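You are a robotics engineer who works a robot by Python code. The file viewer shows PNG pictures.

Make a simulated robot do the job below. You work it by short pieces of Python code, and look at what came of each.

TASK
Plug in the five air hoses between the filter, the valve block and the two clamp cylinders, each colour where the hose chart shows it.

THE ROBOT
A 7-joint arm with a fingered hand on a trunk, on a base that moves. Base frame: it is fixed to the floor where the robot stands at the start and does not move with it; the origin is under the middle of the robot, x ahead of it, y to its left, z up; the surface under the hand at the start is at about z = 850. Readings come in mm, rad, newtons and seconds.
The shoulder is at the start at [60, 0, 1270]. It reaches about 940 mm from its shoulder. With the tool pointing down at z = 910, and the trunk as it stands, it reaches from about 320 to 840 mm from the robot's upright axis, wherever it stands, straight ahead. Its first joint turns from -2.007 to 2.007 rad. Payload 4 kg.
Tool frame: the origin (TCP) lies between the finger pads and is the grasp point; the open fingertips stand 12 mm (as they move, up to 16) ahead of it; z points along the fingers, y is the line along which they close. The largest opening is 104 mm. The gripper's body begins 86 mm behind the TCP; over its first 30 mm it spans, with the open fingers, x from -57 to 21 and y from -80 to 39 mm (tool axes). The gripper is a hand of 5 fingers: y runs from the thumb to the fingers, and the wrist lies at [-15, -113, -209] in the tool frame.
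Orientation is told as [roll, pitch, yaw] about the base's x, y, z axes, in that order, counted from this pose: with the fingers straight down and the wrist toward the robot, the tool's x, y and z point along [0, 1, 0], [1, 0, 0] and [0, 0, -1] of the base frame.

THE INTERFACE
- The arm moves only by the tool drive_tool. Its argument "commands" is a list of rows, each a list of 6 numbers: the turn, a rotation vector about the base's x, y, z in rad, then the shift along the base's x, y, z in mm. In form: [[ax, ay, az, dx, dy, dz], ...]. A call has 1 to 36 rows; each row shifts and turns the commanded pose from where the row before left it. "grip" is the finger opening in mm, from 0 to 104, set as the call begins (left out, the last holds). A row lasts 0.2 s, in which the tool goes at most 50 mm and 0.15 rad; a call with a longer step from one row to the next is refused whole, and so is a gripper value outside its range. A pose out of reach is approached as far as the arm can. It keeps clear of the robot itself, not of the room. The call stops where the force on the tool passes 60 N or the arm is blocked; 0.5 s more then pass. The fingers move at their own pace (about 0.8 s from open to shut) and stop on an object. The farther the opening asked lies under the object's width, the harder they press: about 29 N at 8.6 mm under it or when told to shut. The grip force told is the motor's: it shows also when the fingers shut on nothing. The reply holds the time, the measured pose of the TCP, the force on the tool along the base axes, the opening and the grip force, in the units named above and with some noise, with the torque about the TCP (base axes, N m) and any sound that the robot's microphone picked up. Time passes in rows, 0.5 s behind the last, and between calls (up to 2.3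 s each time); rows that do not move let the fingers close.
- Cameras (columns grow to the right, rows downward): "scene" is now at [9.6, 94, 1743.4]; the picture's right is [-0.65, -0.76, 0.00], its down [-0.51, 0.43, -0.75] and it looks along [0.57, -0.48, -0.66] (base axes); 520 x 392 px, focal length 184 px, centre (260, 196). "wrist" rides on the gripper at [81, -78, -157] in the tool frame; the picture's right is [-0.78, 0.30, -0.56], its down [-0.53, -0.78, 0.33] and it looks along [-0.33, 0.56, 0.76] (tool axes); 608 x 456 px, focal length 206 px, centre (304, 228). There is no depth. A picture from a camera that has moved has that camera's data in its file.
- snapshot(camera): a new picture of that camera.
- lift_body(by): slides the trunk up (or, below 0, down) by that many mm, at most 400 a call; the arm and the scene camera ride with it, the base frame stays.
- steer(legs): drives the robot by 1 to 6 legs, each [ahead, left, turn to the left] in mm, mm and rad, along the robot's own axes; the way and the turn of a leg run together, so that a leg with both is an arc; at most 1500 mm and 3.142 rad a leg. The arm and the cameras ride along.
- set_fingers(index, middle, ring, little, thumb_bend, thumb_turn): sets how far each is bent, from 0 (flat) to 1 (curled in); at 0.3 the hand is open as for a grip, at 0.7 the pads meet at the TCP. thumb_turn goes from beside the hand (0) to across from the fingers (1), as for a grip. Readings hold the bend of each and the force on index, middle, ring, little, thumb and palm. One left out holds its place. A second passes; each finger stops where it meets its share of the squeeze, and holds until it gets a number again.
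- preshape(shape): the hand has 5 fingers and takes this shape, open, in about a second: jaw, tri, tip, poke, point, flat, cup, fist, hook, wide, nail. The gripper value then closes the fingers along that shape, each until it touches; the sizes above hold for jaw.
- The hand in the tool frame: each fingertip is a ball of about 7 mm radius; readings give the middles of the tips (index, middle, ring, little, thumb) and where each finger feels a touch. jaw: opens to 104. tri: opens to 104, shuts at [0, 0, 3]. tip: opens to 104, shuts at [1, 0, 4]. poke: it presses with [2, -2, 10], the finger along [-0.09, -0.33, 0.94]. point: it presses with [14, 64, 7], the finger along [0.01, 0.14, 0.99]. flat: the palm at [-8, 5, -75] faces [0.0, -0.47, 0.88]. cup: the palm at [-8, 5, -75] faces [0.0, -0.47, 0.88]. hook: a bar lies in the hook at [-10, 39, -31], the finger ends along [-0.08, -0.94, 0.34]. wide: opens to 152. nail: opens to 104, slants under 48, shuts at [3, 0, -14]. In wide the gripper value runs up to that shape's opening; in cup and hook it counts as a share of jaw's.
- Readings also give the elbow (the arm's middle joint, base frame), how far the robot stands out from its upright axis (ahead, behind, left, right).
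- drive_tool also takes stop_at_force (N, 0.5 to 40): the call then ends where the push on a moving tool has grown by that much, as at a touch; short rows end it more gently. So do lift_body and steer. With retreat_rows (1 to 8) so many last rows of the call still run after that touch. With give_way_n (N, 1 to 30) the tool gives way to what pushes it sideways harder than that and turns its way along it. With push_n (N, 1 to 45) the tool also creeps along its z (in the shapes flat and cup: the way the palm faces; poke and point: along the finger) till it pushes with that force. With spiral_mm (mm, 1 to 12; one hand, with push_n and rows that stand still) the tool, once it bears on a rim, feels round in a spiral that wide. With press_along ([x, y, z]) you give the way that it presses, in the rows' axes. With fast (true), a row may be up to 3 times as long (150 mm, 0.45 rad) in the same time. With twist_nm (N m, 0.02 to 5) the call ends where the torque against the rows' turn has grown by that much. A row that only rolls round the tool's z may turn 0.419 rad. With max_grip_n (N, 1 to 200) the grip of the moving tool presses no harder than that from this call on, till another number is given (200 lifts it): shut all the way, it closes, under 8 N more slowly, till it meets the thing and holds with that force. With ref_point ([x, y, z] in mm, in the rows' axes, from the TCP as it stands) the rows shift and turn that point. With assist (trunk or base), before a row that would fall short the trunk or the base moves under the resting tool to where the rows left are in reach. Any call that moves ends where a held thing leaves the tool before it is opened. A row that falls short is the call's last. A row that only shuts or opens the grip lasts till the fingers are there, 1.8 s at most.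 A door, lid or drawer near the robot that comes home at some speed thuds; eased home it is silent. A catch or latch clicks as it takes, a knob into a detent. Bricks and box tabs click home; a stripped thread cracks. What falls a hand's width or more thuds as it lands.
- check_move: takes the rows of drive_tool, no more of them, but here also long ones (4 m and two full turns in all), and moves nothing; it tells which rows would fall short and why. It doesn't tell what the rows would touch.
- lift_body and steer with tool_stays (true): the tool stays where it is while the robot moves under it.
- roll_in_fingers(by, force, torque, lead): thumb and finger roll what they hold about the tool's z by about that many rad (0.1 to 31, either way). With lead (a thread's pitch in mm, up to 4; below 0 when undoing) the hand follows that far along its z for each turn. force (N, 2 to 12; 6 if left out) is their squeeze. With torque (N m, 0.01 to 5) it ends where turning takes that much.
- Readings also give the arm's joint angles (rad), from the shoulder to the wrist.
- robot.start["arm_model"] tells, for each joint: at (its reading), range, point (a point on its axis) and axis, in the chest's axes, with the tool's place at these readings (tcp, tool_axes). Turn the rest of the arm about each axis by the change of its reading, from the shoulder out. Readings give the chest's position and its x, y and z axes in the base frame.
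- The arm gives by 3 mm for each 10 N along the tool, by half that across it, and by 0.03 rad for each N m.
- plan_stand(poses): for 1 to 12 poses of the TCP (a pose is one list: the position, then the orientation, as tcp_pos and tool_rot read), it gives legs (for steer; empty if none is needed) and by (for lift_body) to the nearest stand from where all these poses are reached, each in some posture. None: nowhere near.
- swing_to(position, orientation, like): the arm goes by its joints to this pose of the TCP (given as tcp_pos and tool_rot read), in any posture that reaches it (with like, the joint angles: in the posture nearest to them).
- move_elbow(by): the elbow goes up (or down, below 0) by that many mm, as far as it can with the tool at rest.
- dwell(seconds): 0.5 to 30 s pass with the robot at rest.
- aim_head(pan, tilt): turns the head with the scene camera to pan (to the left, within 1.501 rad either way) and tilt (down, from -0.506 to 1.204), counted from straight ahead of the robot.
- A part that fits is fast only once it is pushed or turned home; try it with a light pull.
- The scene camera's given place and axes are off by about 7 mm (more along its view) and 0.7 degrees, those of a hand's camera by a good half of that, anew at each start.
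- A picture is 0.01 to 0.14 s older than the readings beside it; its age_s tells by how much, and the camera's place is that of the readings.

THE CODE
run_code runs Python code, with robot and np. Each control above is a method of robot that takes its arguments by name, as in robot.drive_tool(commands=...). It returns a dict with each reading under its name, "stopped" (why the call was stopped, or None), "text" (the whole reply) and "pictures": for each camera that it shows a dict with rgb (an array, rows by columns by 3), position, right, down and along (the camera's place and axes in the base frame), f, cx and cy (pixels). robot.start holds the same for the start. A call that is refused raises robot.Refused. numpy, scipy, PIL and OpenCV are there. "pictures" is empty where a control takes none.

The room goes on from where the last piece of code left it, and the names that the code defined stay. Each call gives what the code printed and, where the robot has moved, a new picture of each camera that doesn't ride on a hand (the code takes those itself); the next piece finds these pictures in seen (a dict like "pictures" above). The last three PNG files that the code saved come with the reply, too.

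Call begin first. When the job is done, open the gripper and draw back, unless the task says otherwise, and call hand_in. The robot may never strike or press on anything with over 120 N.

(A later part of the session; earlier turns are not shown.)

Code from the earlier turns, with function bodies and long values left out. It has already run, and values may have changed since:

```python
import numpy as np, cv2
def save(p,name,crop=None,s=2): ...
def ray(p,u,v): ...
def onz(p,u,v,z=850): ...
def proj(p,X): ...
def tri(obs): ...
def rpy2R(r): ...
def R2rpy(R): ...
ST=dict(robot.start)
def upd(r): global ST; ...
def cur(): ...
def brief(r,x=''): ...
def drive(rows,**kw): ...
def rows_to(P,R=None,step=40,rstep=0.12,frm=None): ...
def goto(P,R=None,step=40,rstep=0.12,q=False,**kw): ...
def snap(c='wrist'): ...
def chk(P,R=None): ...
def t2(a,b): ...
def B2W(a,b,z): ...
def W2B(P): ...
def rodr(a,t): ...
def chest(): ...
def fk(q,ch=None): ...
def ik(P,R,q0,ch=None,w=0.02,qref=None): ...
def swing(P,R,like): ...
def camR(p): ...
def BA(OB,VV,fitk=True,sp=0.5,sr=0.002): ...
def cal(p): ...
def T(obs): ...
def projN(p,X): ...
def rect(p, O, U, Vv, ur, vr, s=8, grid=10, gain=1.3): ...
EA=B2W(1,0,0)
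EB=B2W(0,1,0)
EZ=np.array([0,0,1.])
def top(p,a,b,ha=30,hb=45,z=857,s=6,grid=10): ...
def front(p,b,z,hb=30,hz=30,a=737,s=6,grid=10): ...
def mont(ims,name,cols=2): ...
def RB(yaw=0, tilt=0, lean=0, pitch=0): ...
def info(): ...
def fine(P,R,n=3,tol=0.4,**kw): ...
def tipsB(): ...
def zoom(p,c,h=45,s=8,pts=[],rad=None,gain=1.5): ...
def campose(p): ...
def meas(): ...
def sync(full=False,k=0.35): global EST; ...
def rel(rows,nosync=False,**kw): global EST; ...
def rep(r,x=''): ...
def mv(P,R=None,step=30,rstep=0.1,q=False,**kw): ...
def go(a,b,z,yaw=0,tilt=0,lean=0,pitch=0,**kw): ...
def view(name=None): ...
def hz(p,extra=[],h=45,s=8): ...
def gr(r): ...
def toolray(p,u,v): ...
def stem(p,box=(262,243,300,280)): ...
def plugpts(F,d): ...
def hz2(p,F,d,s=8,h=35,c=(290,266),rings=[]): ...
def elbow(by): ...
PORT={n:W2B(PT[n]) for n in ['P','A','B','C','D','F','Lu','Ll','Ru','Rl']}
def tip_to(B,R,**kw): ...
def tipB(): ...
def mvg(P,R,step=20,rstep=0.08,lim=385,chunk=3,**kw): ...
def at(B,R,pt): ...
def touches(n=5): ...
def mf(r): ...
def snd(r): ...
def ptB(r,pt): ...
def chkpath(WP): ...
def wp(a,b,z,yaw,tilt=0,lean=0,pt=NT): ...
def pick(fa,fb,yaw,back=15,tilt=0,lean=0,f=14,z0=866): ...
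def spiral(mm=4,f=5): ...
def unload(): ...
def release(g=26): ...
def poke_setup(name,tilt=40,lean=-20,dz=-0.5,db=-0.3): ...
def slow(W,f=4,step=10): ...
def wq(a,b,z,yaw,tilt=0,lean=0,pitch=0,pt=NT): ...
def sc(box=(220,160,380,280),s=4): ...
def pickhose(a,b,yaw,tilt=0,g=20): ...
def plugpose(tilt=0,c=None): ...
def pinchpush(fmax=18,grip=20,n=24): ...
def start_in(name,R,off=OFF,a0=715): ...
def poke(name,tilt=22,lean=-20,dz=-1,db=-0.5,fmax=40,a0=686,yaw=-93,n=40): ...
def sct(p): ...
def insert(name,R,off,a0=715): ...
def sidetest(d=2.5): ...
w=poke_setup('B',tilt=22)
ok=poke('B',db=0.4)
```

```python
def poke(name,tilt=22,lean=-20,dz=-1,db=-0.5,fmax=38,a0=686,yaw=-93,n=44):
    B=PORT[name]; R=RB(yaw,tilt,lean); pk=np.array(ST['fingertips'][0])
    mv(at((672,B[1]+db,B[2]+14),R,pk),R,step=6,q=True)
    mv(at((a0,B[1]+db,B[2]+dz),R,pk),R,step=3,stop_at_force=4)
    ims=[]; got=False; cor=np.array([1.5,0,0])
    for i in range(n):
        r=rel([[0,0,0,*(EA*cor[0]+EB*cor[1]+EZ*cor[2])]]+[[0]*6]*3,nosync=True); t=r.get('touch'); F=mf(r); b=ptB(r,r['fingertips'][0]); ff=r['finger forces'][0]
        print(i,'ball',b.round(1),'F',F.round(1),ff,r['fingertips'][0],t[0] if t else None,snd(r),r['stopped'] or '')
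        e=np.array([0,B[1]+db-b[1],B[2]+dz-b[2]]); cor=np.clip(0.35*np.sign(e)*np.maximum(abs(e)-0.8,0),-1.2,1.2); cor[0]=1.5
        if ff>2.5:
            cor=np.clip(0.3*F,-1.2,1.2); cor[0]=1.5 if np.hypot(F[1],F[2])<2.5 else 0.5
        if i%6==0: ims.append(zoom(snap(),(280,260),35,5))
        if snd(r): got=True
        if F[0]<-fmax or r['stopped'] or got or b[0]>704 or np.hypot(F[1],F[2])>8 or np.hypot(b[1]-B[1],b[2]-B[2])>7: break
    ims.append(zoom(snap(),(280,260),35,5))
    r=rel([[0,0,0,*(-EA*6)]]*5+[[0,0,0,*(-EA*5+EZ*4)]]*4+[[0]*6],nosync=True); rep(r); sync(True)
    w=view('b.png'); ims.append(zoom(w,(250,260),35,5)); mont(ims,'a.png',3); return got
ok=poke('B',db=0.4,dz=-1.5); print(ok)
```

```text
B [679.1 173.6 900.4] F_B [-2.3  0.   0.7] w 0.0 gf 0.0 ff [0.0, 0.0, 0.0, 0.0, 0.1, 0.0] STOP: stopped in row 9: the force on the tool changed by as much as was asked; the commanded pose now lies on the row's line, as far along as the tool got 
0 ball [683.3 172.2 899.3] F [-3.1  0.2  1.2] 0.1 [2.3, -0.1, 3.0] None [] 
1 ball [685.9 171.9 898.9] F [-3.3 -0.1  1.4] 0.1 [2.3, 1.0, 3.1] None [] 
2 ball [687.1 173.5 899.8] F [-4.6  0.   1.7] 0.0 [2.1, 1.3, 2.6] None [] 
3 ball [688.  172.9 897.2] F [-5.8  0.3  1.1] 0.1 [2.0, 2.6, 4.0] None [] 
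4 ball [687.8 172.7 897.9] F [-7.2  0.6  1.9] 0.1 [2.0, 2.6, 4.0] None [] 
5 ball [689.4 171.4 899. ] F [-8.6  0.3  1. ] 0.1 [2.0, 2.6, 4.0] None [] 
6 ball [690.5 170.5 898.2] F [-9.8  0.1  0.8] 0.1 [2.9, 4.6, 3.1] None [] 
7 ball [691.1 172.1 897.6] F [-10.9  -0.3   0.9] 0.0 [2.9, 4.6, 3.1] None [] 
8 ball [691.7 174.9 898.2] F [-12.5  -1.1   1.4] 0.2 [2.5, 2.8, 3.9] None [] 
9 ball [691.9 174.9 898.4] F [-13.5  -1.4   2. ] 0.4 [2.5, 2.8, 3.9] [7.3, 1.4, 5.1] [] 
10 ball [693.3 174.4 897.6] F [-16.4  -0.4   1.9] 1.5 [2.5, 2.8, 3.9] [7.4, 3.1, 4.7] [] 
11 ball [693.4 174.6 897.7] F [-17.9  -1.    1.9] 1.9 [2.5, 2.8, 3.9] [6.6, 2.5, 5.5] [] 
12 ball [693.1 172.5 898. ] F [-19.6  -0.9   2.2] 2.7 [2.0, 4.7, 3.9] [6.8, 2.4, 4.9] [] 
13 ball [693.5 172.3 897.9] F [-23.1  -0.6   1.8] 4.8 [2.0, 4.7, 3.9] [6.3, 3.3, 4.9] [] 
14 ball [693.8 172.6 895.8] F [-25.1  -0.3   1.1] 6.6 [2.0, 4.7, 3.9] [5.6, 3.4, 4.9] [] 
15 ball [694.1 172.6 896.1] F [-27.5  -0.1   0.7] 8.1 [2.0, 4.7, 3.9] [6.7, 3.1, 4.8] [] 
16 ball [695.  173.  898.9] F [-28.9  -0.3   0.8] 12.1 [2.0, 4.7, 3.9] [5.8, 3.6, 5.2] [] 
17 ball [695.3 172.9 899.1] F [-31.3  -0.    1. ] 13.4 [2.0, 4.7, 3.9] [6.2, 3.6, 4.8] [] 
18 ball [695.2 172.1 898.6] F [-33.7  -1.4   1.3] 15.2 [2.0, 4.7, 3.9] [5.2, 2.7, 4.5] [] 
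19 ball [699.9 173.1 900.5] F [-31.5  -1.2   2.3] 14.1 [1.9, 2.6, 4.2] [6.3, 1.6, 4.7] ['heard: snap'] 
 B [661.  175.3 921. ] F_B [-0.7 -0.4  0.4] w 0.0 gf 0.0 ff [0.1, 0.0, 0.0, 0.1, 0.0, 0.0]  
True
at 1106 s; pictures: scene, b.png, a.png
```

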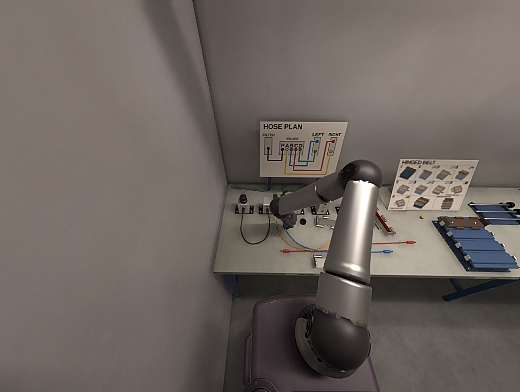

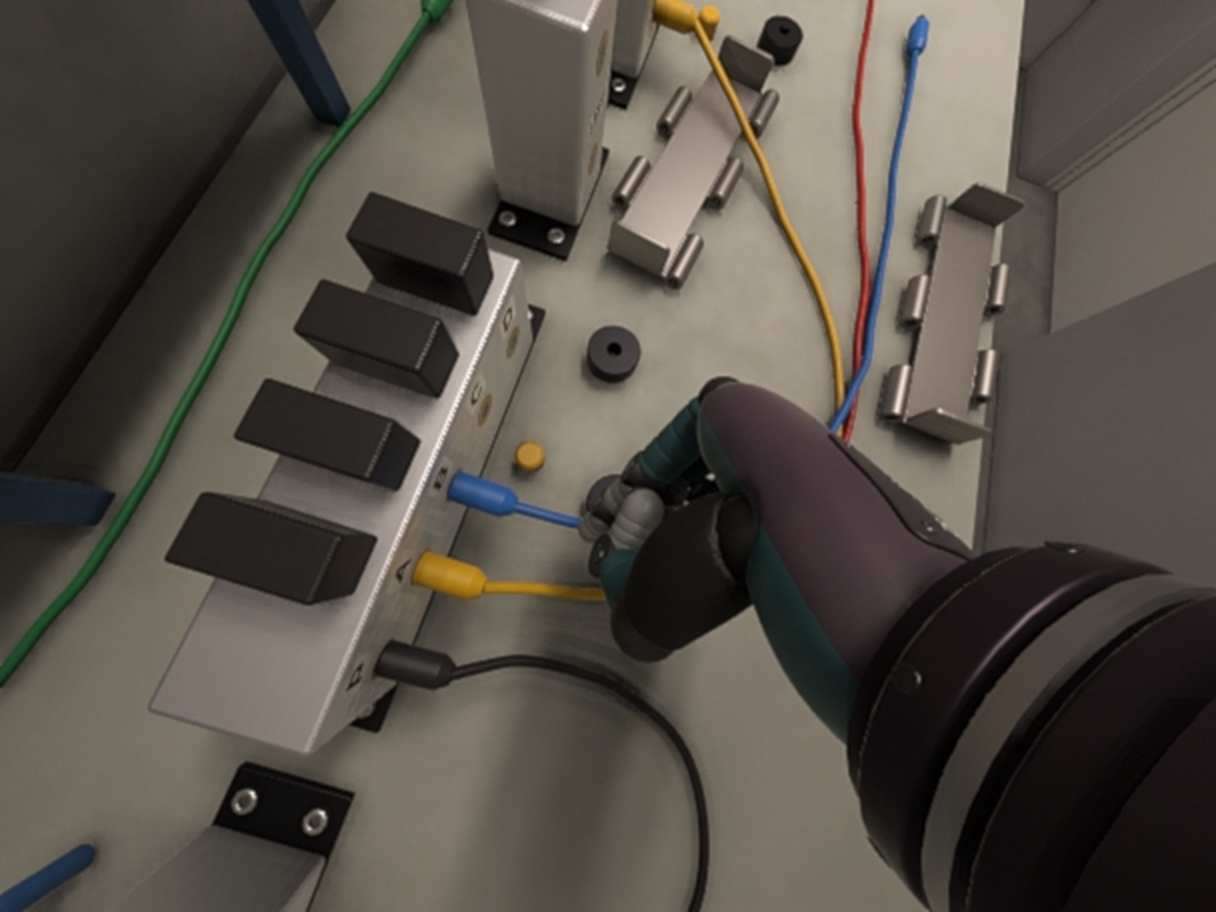

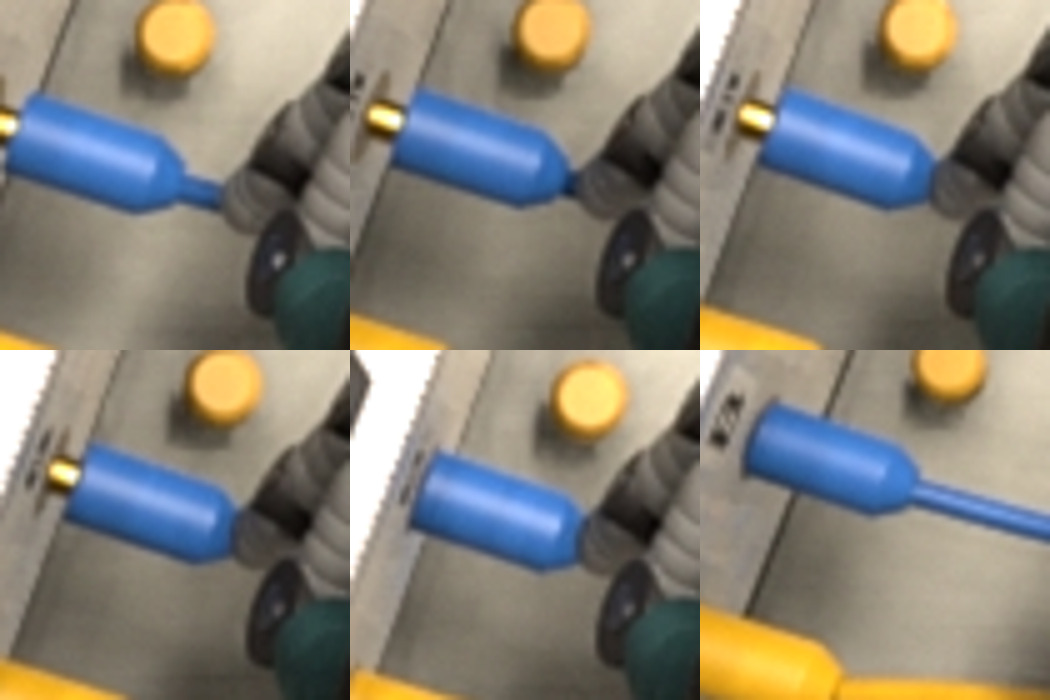

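```python
mvg(*wq(610,190,1000,-70,10,-10,0),step=15)
r=upd(robot.preshape(shape='nail')); rel([[0]*6]*3,grip=28,max_grip_n=200)
mvg(*wp(520,130,990,0),step=20)
w=view('b.png'); top(w,570,160,140,150,z=857,s=3.5,grid=20).save('a.png')
```

```text
B [609.1 192.1 985.2] F_B [ 0.1  0.  -0.3] w 0.0 gf 0.1 ff [0.1, 0.1, 0.0, 0.0, 0.0, 0.1]  
  B [609.06 192.11 985.2 ] q [ 0.3   0.97  0.72  1.88  1.58 -0.99 -0.42] elbow [ 422.   52. 1474.] wrist [ 535.  247. 1206.]
 B [521.5 125.9 975. ] F_B [-0.3  0.1 -0.3] w 29.1 gf 0.1 ff [0.0, 0.0, 0.0, 0.1, 0.0, 0.0]  
  B [521.54 125.91 975.  ] q [ 0.65  0.87  0.57  2.32  0.34 -0.63 -0.73] elbow [ 357.  -27. 1503.] wrist [ 407.  112. 1185.]
at 1119 s; pictures: scene, b.png, a.png
```

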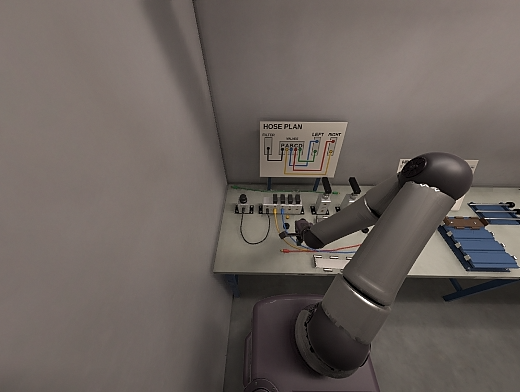

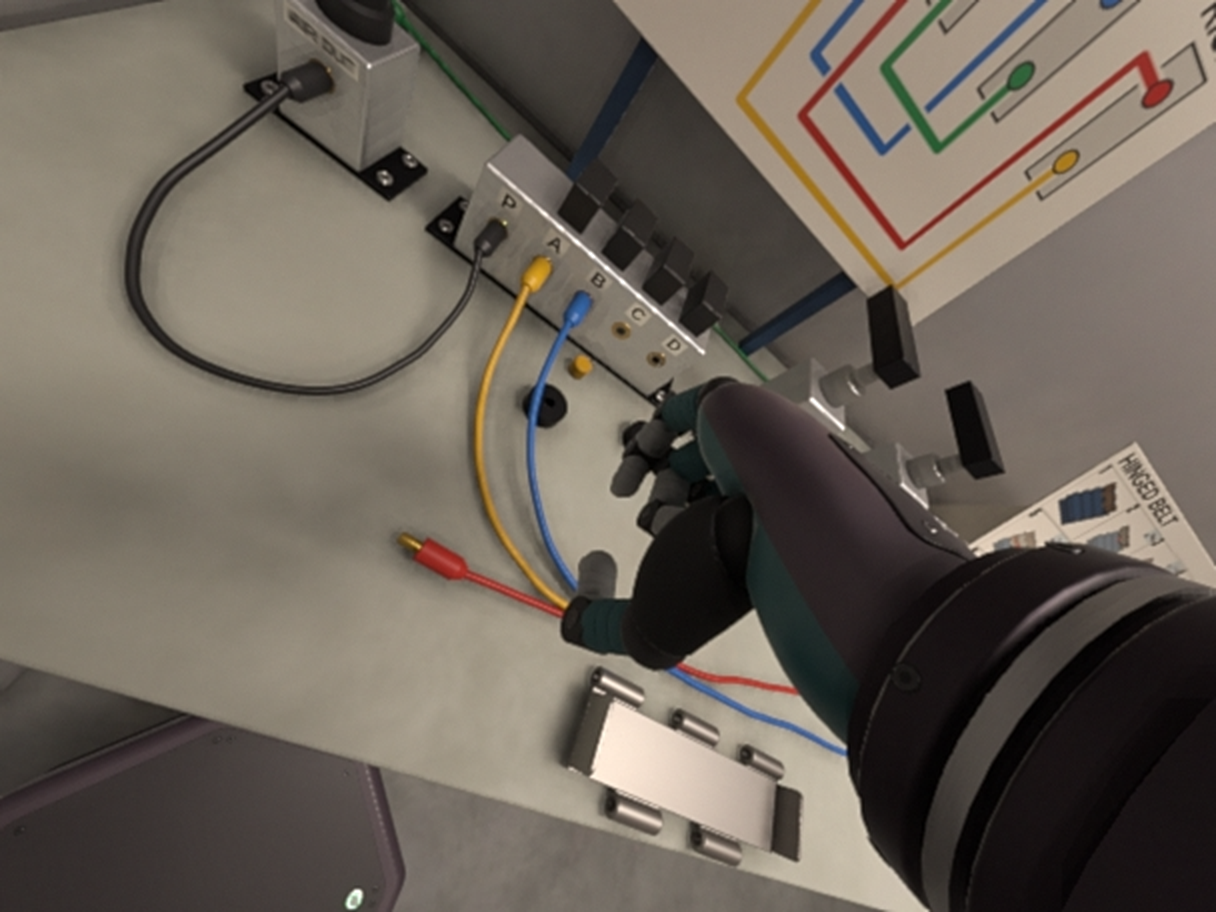

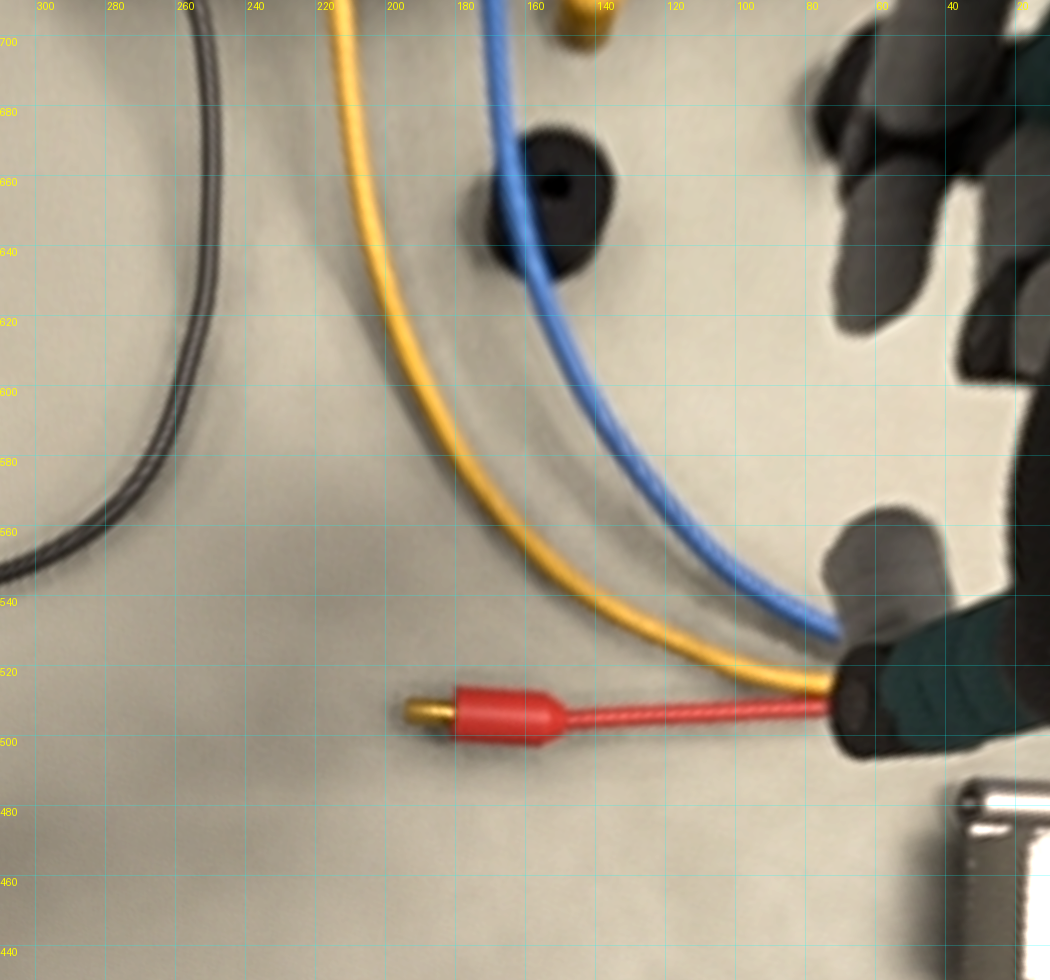

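```python
mvg(*wp(507,164,897,-3),step=15)
w=view(); top(w,506,168,35,45,z=858.7,s=10,grid=5).save('a.png')
```

```text
B [507.7 160.9 882.9] F_B [-0.  -0.4 -0.5] w 29.1 gf 0.1 ff [0.0, 0.0, 0.1, 0.1, 0.0, 0.1]  
  B [507.71 160.91 882.9 ] q [ 0.53  1.25  0.51  2.22  0.28 -0.93 -0.69] elbow [ 433.  -28. 1389.] wrist [ 394.  151. 1093.]
at 1123 s; pictures: scene, a.png
```

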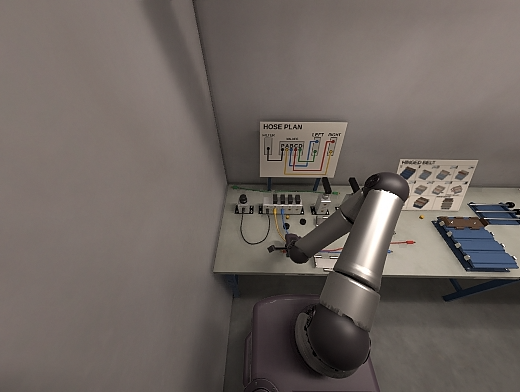

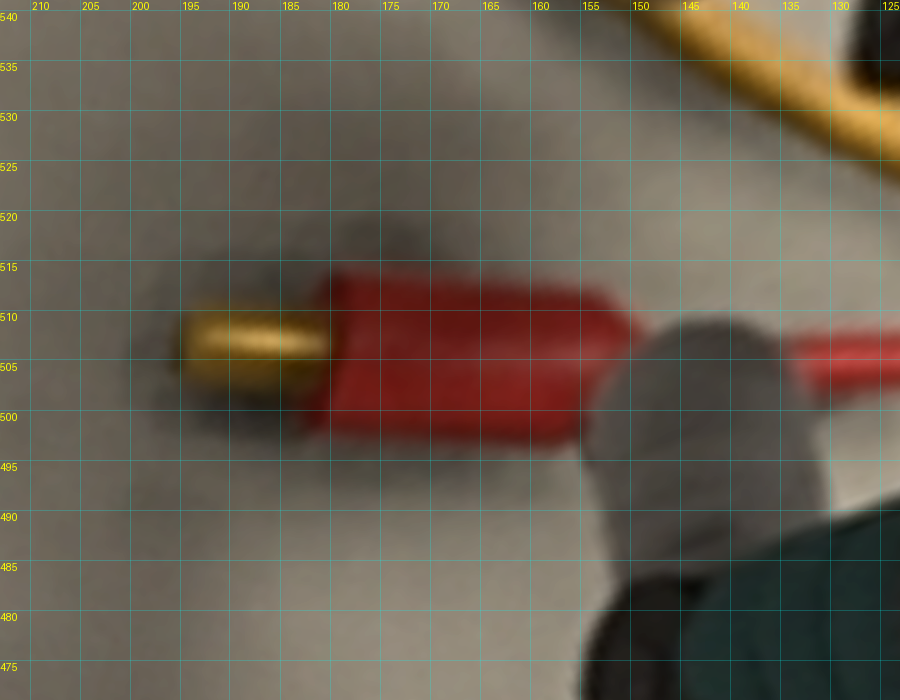

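```python
pick(505.9,181,-4.2,back=16.5)
```

```text
B [506.2 160.5 851.7] F_B [ 0.4 -0.8  0.1] w 29.1 gf 0.0 ff [0.0, 0.2, 0.0, 0.0, 0.1, 0.0]  
 B [506.1 162.  843.6] F_B [ 0.3 -0.4  3. ] w 26.9 gf 0.0 ff [2.6, 0.1, 0.0, 0.0, 0.2, 0.0] STOP: stopped in row 12: the force on the tool changed by as much as was asked; the commanded pose now lies on the row's line, as far along as the tool got 
[[527.53 162.84 858.87]
 [484.45 164.74 857.64]]
1130.8 w 12.2 gf 4.5 ff [8.0, 0.0, 5.2] tips [[3.9, 11.9, -13.1], [-8.1, -2.9, -57.1], [2.5, -14.7, -14.6]] touch [[3.6, 9.9, -12.6], None, None, None, [2.1, -9.0, -15.8]]
1132.0 w 11.5 gf 5.3 ff [4.7, 0.1, 4.6] tips [[3.9, 11.9, -13.1], [-8.1, -2.9, -57.1], [2.5, -14.7, -14.6]] touch [[3.1, 7.7, -14.5], None, None, None, [2.3, -7.8, -14.6]]
1132.8 w 9.6 gf 14.5 ff [13.5, 0.0, 13.4] tips [[2.4, 10.4, -13.2], [-7.9, -2.7, -58.1], [2.7, -14.0, -15.2]] touch [[3.1, 7.3, -14.7], None, None, None, [2.7, -8.6, -14.5]]
stem (array([283.43, 250.55]), np.float64(150.5625))
at 1133 s; pictures: scene, a.png
```

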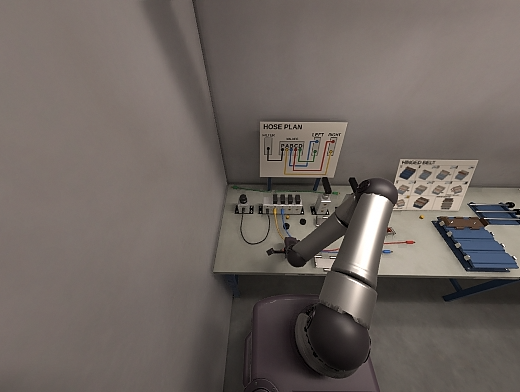

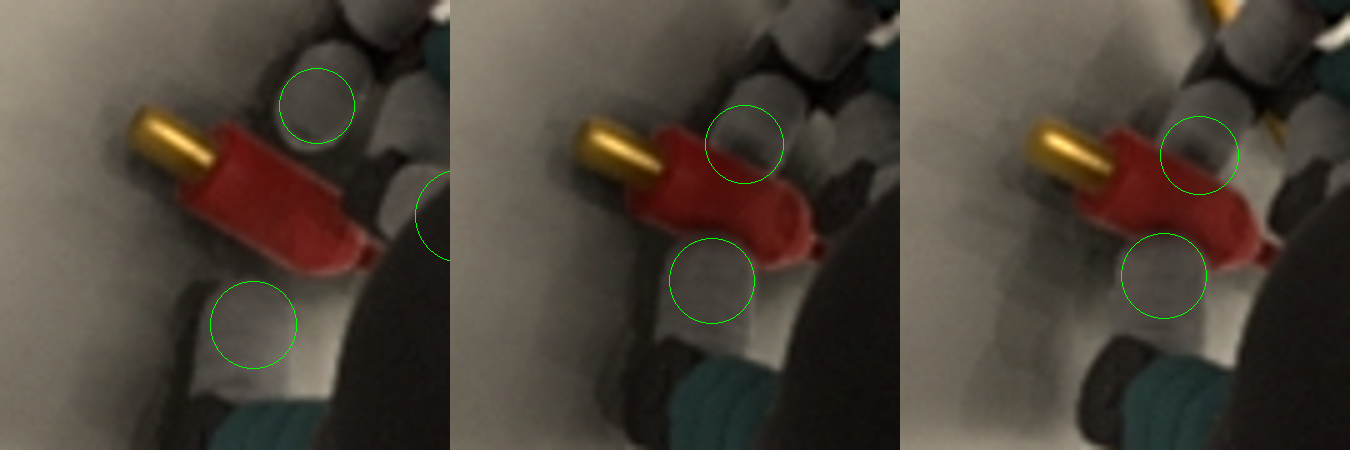

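```python
mvg(*wp(508,175,905,-4),step=10)
mvg(*wp(530,240,935,-20),step=12)
gr(ST)
mvg(*wq(585,205,955,-50,0,-10),step=12)
gr(ST)
mvg(*wq(640,148,945,-85,0,-25),step=12)
gr(ST)
R=RB(-90,0,-28,1)
mvg(*wq(672,132,918,-90,0,-28,1),step=10)
mid,X,ax,p=plugpose(0); tipT=X+7*ax; print(tipT,tipB())
save(p,'b.png'); hz2(p,X-7*ax,ax,s=10,h=35,c=(285,256)).save('a.png')
top(p,705,132,45,45,z=918,s=8,grid=5).save('c.png')
```

```text
B [508.8 171.8 888.7] F_B [ 0.  -0.6 -1.1] w 8.9 gf 14.1 ff [13.4, 0.0, 0.0, 0.0, 13.4, 0.0]  
  B [508.8  171.77 888.7 ] q [ 0.48  1.23  0.53  2.23  0.34 -0.95 -0.66] elbow [ 436.  -12. 1395.] wrist [ 394.  164. 1099.]
 B [530.5 239.4 918.7] F_B [ 0.5 -0.5  0.4] w 8.9 gf 13.9 ff [13.4, 0.0, 0.0, 0.0, 13.3, 0.1]  
  B [530.5  239.41 918.7 ] q [ 0.27  1.21  0.72  2.14  0.84 -1.13 -0.63] elbow [ 458.   50. 1402.] wrist [ 419.  266. 1129.]
1139.0 w 8.9 gf 13.9 ff [13.4, 0.0, 13.3] tips [[2.4, 10.4, -13.2], [-7.9, -2.1, -58.0], [2.7, -14.0, -15.2]] touch [[3.9, 7.2, -12.2], None, None, None, [2.5, -8.4, -15.9]]
 B [580.5 203.1 941.3] F_B [ 0.3 -1.6 -0.3] w 9.3 gf 13.3 ff [14.1, 0.0, 0.0, 0.1, 14.1, 0.0]  
  B [580.46 203.15 941.3 ] q [ 0.38  1.17  0.84  1.9   1.37 -1.09 -0.74] elbow [ 441.   18. 1414.] wrist [ 522.  253. 1167.]
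1142.8 w 9.3 gf 13.3 ff [14.1, 0.0, 14.1] tips [[3.0, 11.5, -14.5], [-7.9, -2.1, -58.0], [4.8, -13.8, -14.7]] touch [[2.9, 7.2, -14.0], None, None, None, [4.5, -9.0, -14.7]]
 B [637.1 152.7 931.6] F_B [ 0.3  0.1 -0.5] w 9.3 gf 14.3 ff [15.2, 0.1, 0.1, 0.0, 15.2, 0.0]  
  B [637.11 152.66 931.6 ] q [ 0.57  1.29  0.92  1.6   1.72 -1.09 -0.73] elbow [ 430.  -45. 1374.] wrist [ 619.  166. 1170.]
1146.8 w 9.3 gf 14.3 ff [15.2, 0.1, 15.2] tips [[3.0, 11.5, -14.5], [-7.9, -2.1, -58.0], [2.2, -13.8, -15.2]] touch [[3.6, 6.6, -13.6], None, None, None, [3.2, -9.4, -14.8]]
 B [669.  137.6 904.9] F_B [ 0.2  0.1 -0.2] w 9.3 gf 14.3 ff [15.4, 0.1, 0.1, 0.0, 15.2, 0.0]  
  B [669.   137.62 904.9 ] q [ 0.57  1.38  0.91  1.46  1.74 -1.05 -0.76] elbow [ 436.  -49. 1347.] wrist [ 648.  140. 1142.]
touch [[3.3, 7.1, -13.9], [2.8, -9.1, -15.0]] stem px [283.9  249.74] X [ 26.28  -2.61 -14.46] dist 23.289984477441944 ax [ 1.   -0.07 -0.  ]
[ 33.27  -3.09 -14.46] [702.28 134.24 919.7 ]
at 1151 s; pictures: scene, b.png, a.png, c.png
```

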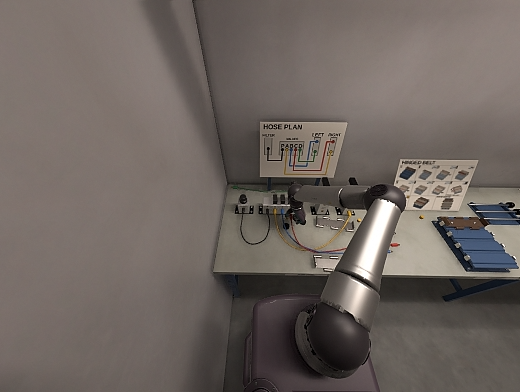

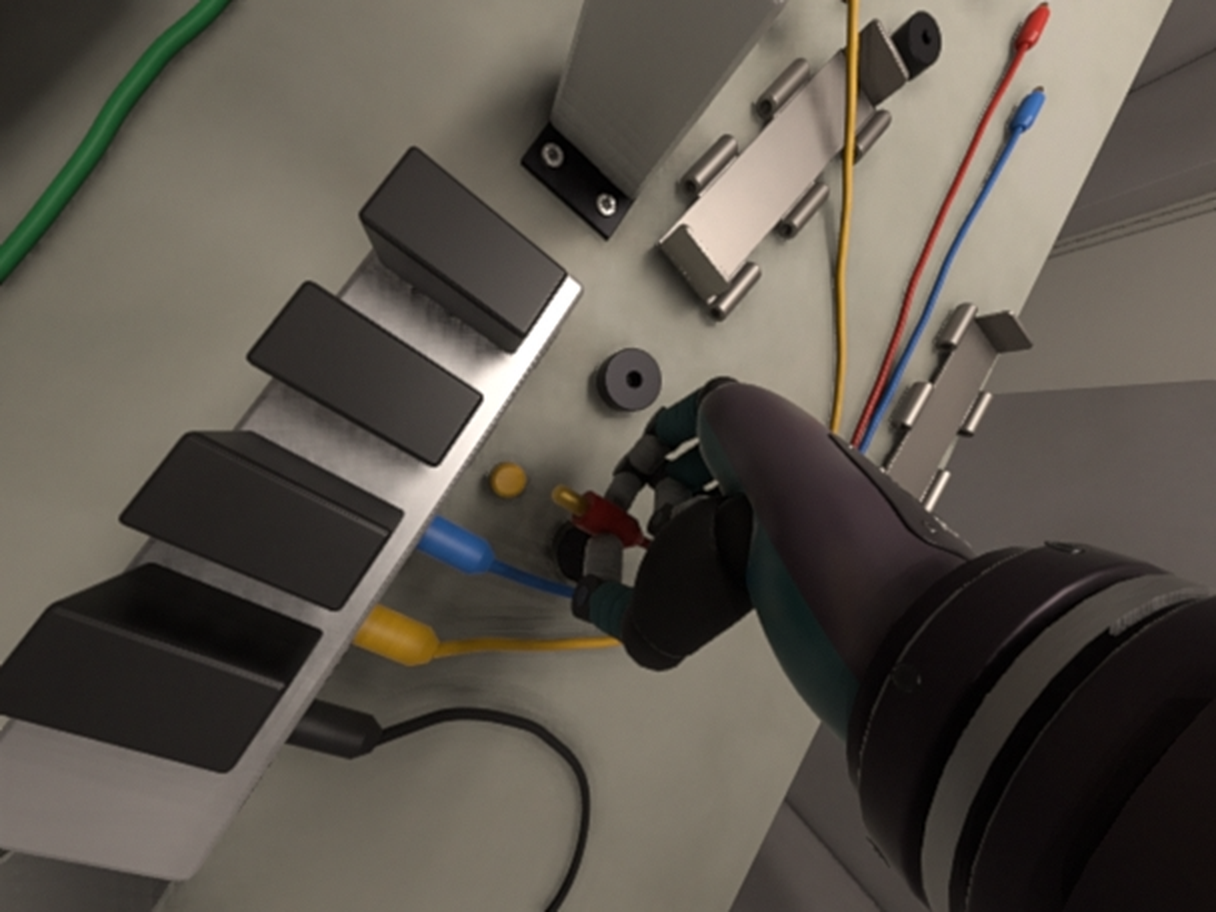

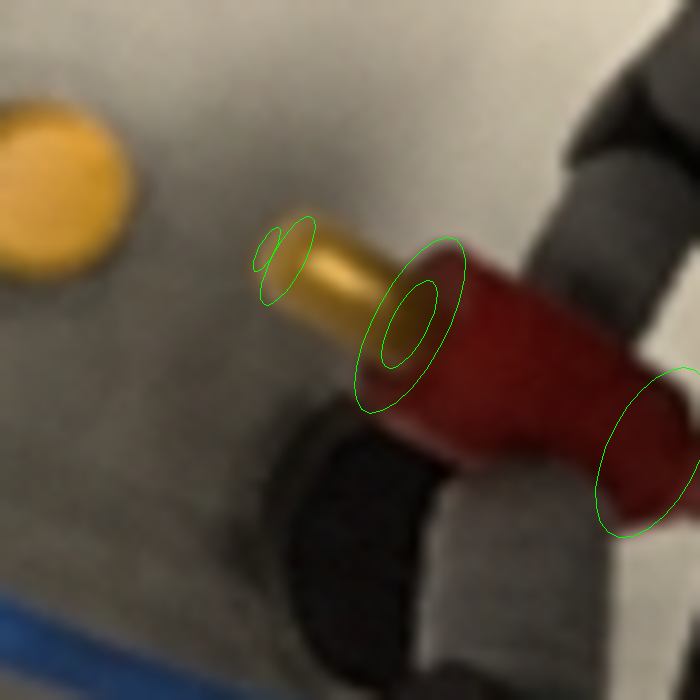

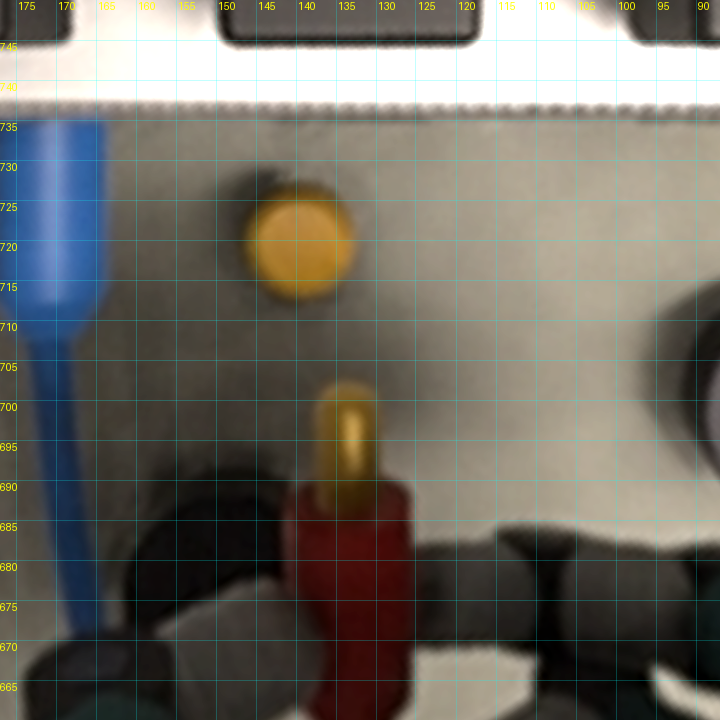

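```python
R=RB(-92,0,-28,0)
print(PORT['C'])
r=start_in('C',R,np.array([0,0.7,0.2])); gr(r)
if tipB()[0]<740.3: sidetest(2)
```

```text
[736.4  131.88 899.94]
 B [697.2 138.7 885.9] F_B [0.5 0.2 0.6] w 9.2 gf 14.1 ff [14.9, 0.0, 0.0, 0.1, 14.8, 0.0]  
 B [703.6 138.  886.2] F_B [-2.3  0.5 -0.6] w 9.1 gf 14.0 ff [14.3, 0.0, 0.0, 0.0, 14.2, 0.0] STOP: stopped in row 10: the force on the tool changed by as much as was asked; the commanded pose now lies on the row's line, as far along as the tool got 
tip [736.74 132.71 900.16] aim [736.4  132.58 900.14]
1156.9 w 9.1 gf 14.0 ff [14.3, 0.0, 14.2] tips [[3.0, 11.5, -14.5], [-7.9, -2.1, -58.0], [2.2, -13.8, -15.2]] touch [[3.4, 7.4, -13.9], None, None, None, [3.0, -8.7, -15.0]]
b 1 F [-1.5 -0.2 -0.5] T [ 0.07 -0.03 -0.01] tip [736.  133.5 899.8] [3.0, 6.4, -13.7] [2.6, -9.1, -14.7] 14.4 13.9
b -2 F [-1.8  0.8 -0.3] T [-0.04 -0.03  0.04] tip [737.5 129.8 899.4] [2.1, 7.2, -14.5] [2.9, -9.7, -14.8] 14.1 14.8
b 1 F [-3.2 -0.4 -0.8] T [ 0.   -0.02 -0.03] tip [736.3 131.4 898.6] [3.2, 6.9, -14.2] [3.1, -9.2, -14.6] 14.3 13.7
z 1 F [-3.9 -0.3 -1. ] T [ 0.01 -0.03 -0.03] tip [736.8 130.3 901.7] [3.3, 7.0, -14.5] [2.8, -8.4, -14.5] 14.1 13.4
z -2 F [-1.3  0.2 -0.1] T [ 0.01  0.02 -0.01] tip [736.3 132.4 898.4] [3.3, 6.7, -14.3] [2.4, -9.5, -15.0] 14.2 14.2
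z 1 F [-2.5 -0.3 -0.8] T [ 0.01 -0.02 -0.01] tip [737.  132.1 899.9] [3.4, 7.0, -14.3] [3.2, -8.2, -14.7] 14.1 13.5
at 1164 s; pictures: scene
```

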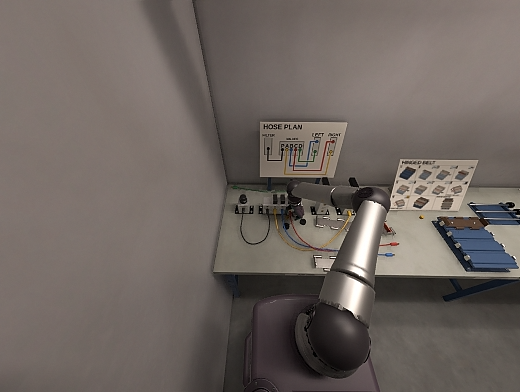

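```python
rel([[0,0,0,*(EB*0.5-EZ*1.2)]]+[[0]*6]*2,nosync=True)
r=spiral(4,5); print(r['stopped'])
```

```text
B [707.7 135.7 881.9] F_B [-2.5  1.7  2.2] w 9.1 gf 14.1 ff [13.5, 0.0, 0.0, 0.1, 16.5, 0.1]  
['the tool went since the first touch: [3.2, -2.9, -2.6]'] tip [740.72 131.08 896.26]
1180.8 w 9.1 gf 14.1 ff [13.5, 0.0, 16.5] tips [[3.0, 11.5, -14.5], [-7.9, -2.1, -58.0], [1.7, -14.1, -14.6]] touch [[2.2, 7.1, -13.8], None, None, None, [2.4, -8.9, -14.6]]
None
at 1181 s; pictures: scene
```

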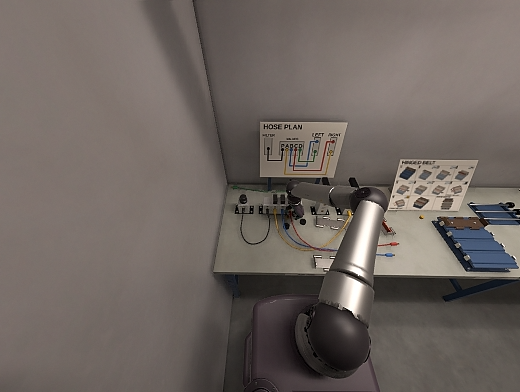

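```python
def centre(n=4):
    for i in range(n):
        r=rel([[0]*6]*3,nosync=True); F=mf(r)
        lat=np.clip(F[1:]*0.7,-1.5,1.5)
        print('centre',F.round(1),ptB(r,tipT).round(1))
        if np.hypot(*F[1:])<0.7: break
        rel([[0,0,0,*(EB*lat[0]+EZ*lat[1])]],nosync=True)
centre()
r=pinchpush(); unload(); w=view(); hz(w,s=8).save('a.png')
```

```text
centre [-2.1  2.   1.3] [741.  131.4 895.9]
centre [-2.9  0.2 -0.5] [740.3 132.3 897.3]
0 tip [740.5 132.1 896.6] F [-4.3  0.6 -0. ] T [-0.02 -0.06  0.02] w 8.5 [17.5, 0.0, 0.0, 0.1, 18.3, 0.1] [[4.1, 6.1, -14.0], [2.7, -9.1, -14.7]] [] 
1 tip [740.6 132.1 896.7] F [-5.4  0.3 -1.2] T [ 0.01 -0.07  0.  ] w 8.5 [17.5, 0.0, 0.0, 0.0, 18.1, 0.0] [[3.9, 6.5, -14.3], [2.7, -9.1, -15.0]] [] 
2 tip [740.7 132.7 896.5] F [-8.1  0.1 -0.6] T [-0.   -0.13 -0.03] w 8.5 [17.7, 0.1, 0.1, 0.0, 18.3, 0.0] [[3.9, 6.8, -14.2], [3.4, -8.2, -14.9]] [] 
3 tip [741.  133.  896.3] F [-9.7 -0.9 -0.4] T [-0.02 -0.12 -0.06] w 8.5 [17.9, 0.0, 0.2, 0.0, 18.1, 0.1] [[4.0, 7.1, -14.0], [3.8, -9.5, -15.6]] [] 
4 tip [743.2 132.9 894.9] F [-11.6   0.3  -1. ] T [ 0.02 -0.17 -0.03] w 8.5 [17.8, 0.0, 0.0, 0.0, 18.9, 0.1] [[4.2, 6.9, -15.0], [2.7, -8.9, -14.1]] [] 
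5 tip [743.7 133.  894.4] F [-12.4   0.6  -0.4] T [-0.01 -0.22  0.  ] w 8.5 [17.8, 0.0, 0.0, 0.0, 19.7, 0.1] [[3.2, 6.9, -13.7], [2.4, -8.7, -15.2]] [] 
6 tip [744.1 132.6 894.2] F [-14.    0.5  -0.4] T [ 0.01 -0.22 -0.04] w 8.5 [17.7, 0.1, 0.0, 0.1, 19.8, 0.0] [[3.4, 7.5, -13.5], [2.9, -9.1, -15.2]] [] 
7 tip [744.3 133.  894. ] F [-16.2   0.9   1. ] T [-0.02 -0.26 -0.06] w 8.5 [17.0, 0.0, 0.1, 0.0, 20.5, 0.1] [[3.9, 7.6, -13.9], [3.3, -9.1, -15.2]] [] 
8 tip [746.  133.3 895.4] F [-17.5   0.7   1.7] T [-0.03 -0.26 -0.07] w 8.5 [16.3, 0.0, 0.1, 0.1, 19.4, 0.0] [[3.3, 6.4, -14.2], [3.0, -9.1, -15.4]] [] 
9 tip [747.5 133.1 897.3] F [-16.5   0.5   1.7] T [-0.04 -0.13 -0.17] w 8.5 [16.6, 0.0, 0.1, 0.0, 19.9, 0.0] [[4.2, 7.3, -14.1], [-0.1, -9.0, -14.3]] [] 
10 tip [747.8 133.4 897.5] F [-15.2   0.7   0.5] T [ 0.01 -0.18 -0.17] w 8.4 [17.8, 0.1, 0.1, 0.1, 20.3, 0.0] [[3.6, 6.5, -14.2], [-0.1, -7.8, -16.2]] [] 
11 tip [747.9 133.3 897.7] F [-18.2   0.6   1.7] T [ 0.   -0.21 -0.15] w 8.3 [17.3, 0.0, 0.0, 0.0, 20.8, 0.1] [[3.7, 6.6, -13.9], [-0.1, -7.6, -15.6]] [] 
unloaded [-0.96 -0.56 -1.08] tip [746.24 133.89 897.03]
at 1197 s; pictures: scene, a.png
```

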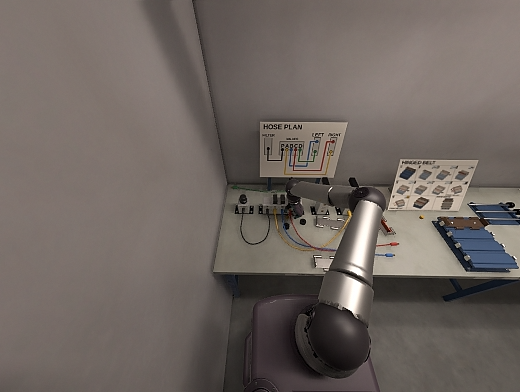

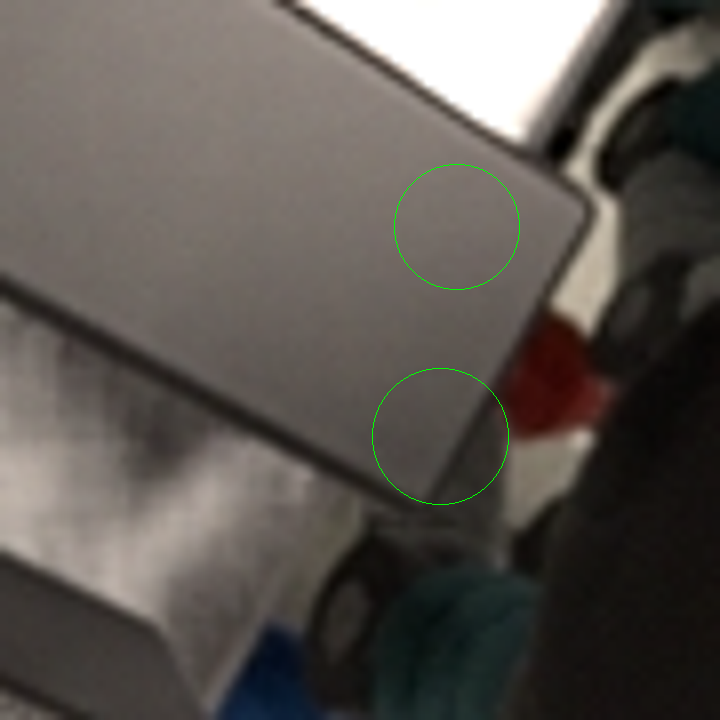

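```python
release(24)
w=poke_setup('C',tilt=22)
```

```text
B [712.8 138.3 883. ] F_B [-1.1  0.9 -0.1] w 24.6 gf 0.1 ff [0.0, 0.0, 0.0, 0.0, 0.0, 0.0]  
 B [710.7 126.3 917.6] F_B [ 0.1 -0.2  0.6] w 24.6 gf 0.1 ff [0.1, 0.0, 0.1, 0.1, 0.0, 0.0]  
 B [676.7 130.9 946.2] F_B [-0.4 -0.2 -0.1] w 24.6 gf 0.0 ff [0.0, 0.0, 0.0, 0.1, 0.1, 0.1]  
  B [676.66 130.85 946.2 ] q [ 0.53  1.2   0.8   1.72  1.4  -0.94 -0.12] elbow [ 426.  -27. 1410.] wrist [ 585.  172. 1164.]
 B [672.1 130.3 916.1] F_B [-0.2  0.2 -0.5] w 0.0 gf 0.2 ff [0.0, 0.0, 0.1, 0.0, 0.0, 0.0]
at 1206 s; pictures: scene, b.png, a.png
```

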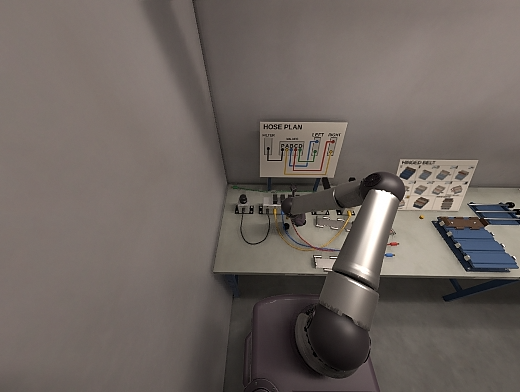

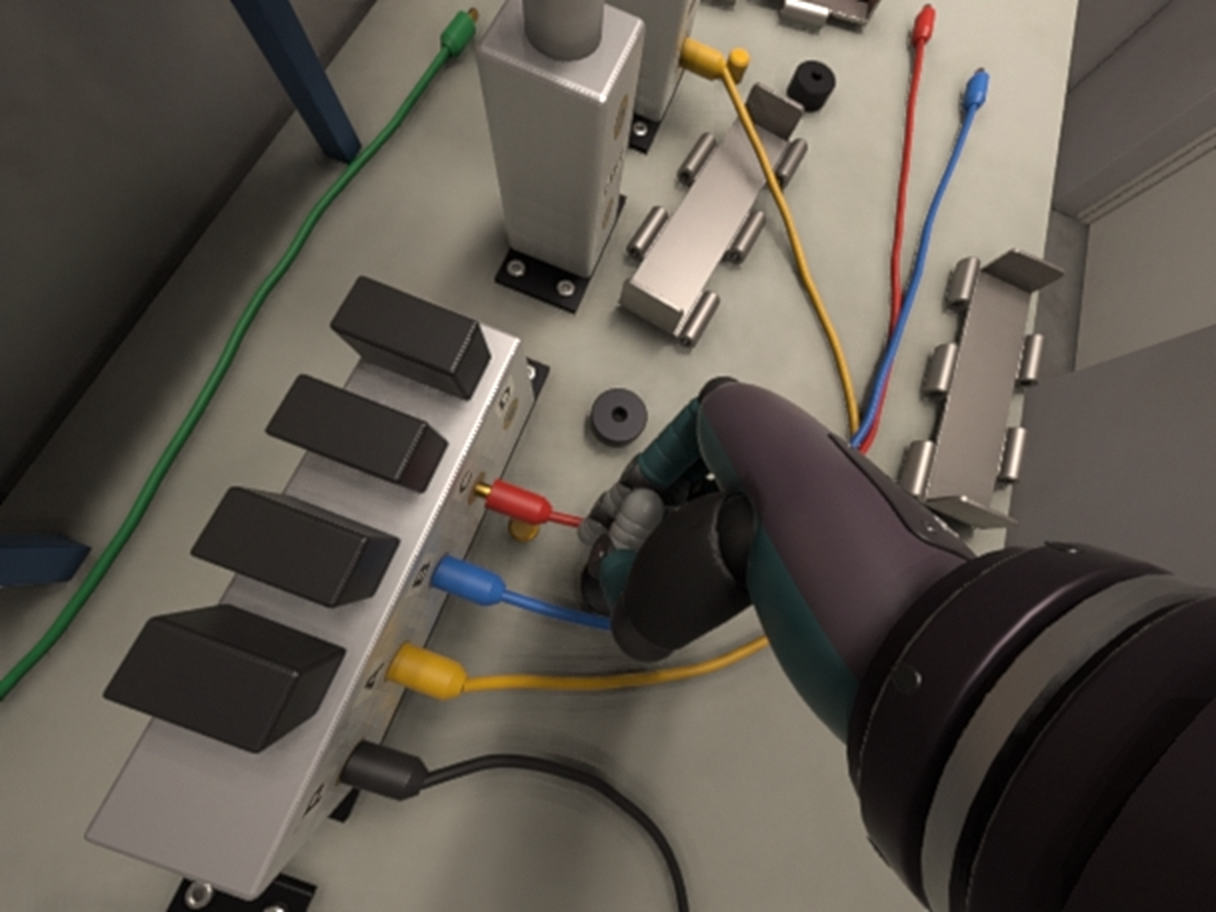

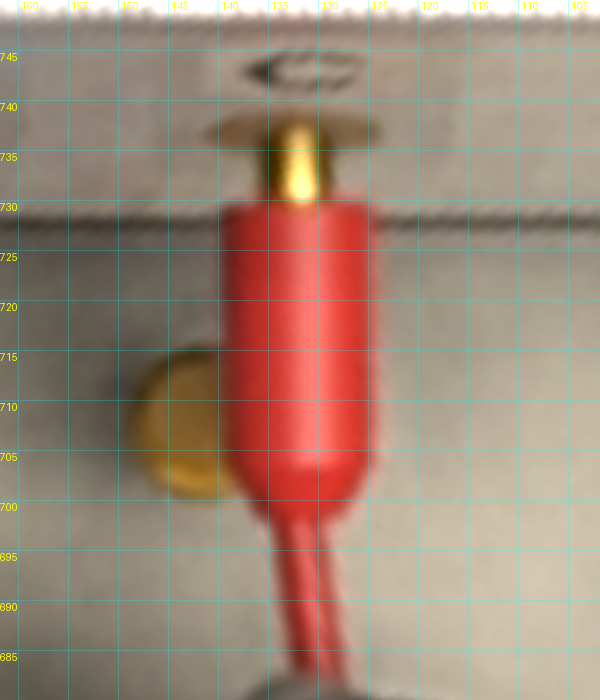

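```python
ok=poke('C',db=0.0,dz=-1.8); print(ok)
```

```text
B [680.9 130.8 900.4] F_B [-1.2 -0.1  1. ] w 0.0 gf 0.1 ff [0.0, 0.0, 0.0, 0.0, 0.1, 0.0]  
0 ball [686.4 131.4 899.1] F [-2.2  0.1  0.6] 0.1 [2.1, 0.5, 2.5] None [] 
1 ball [688.4 132.2 899.4] F [-1.3 -0.3  0.6] 0.0 [2.5, -1.1, 1.9] None [] 
2 ball [688.9 130.7 898.4] F [-1.6  0.6  0.7] 0.0 [2.1, 1.3, 3.1] None [] 
3 ball [689.9 131.5 898.6] F [-1.7  0.3  0.7] 0.5 [2.1, 1.3, 3.1] [6.3, 0.9, 6.8] [] 
4 ball [691.5 129.2 898. ] F [-4.1  0.2  0.8] 1.9 [1.7, 1.9, 2.7] [7.7, 0.9, 6.2] [] 
5 ball [691.7 130.5 897.5] F [-7.6  0.3  1. ] 3.8 [1.7, 1.9, 2.7] [6.1, 0.3, 4.5] [] 
6 ball [692.3 132.8 898.7] F [-10.3  -2.6   0.1] 6.0 [3.4, -4.0, 1.4] [7.3, -4.0, 4.8] [] 
7 ball [694.  134.3 903.2] F [-12.3  -2.    0.4] 7.5 [4.4, -6.7, -0.1] [7.6, -5.5, 5.5] [] 
8 ball [692.9 134.5 902.7] F [-12.6  -0.6   0.8] 7.9 [3.0, -7.1, -0.2] [6.6, -6.1, 6.2] [] 
9 ball [691.4 134.9 902.2] F [-15.6  -1.1   0.9] 11.3 [3.0, -5.6, -0.1] [7.2, -5.1, 7.0] [] 
10 ball [691.6 134.4 902.6] F [-17.4  -0.3   0.3] 13.1 [3.0, -5.6, -0.1] [6.1, -4.6, 6.7] [] 
11 ball [692.9 133.3 903.3] F [-19.7  -0.6   0.8] 14.5 [3.0, -5.6, -0.1] [6.3, -4.4, 6.6] [] 
12 ball [694.7 134.  903.1] F [-21.5  -1.2   0.9] 17.3 [4.4, -6.5, 0.7] [6.7, -4.9, 7.4] [] 
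13 ball [697.8 132.8 903.2] F [-18.4  -1.9   0.9] 11.5 [3.2, -5.2, 0.6] [6.4, -4.8, 7.1] ['heard: snap'] 
 B [652.5 128.1 917.4] F_B [ 0.4 -0.  -0.3] w 0.0 gf 0.1 ff [0.0, 0.1, 0.0, 0.0, 0.0, 0.0]  
True
at 1229 s; pictures: scene, b.png, a.png
```

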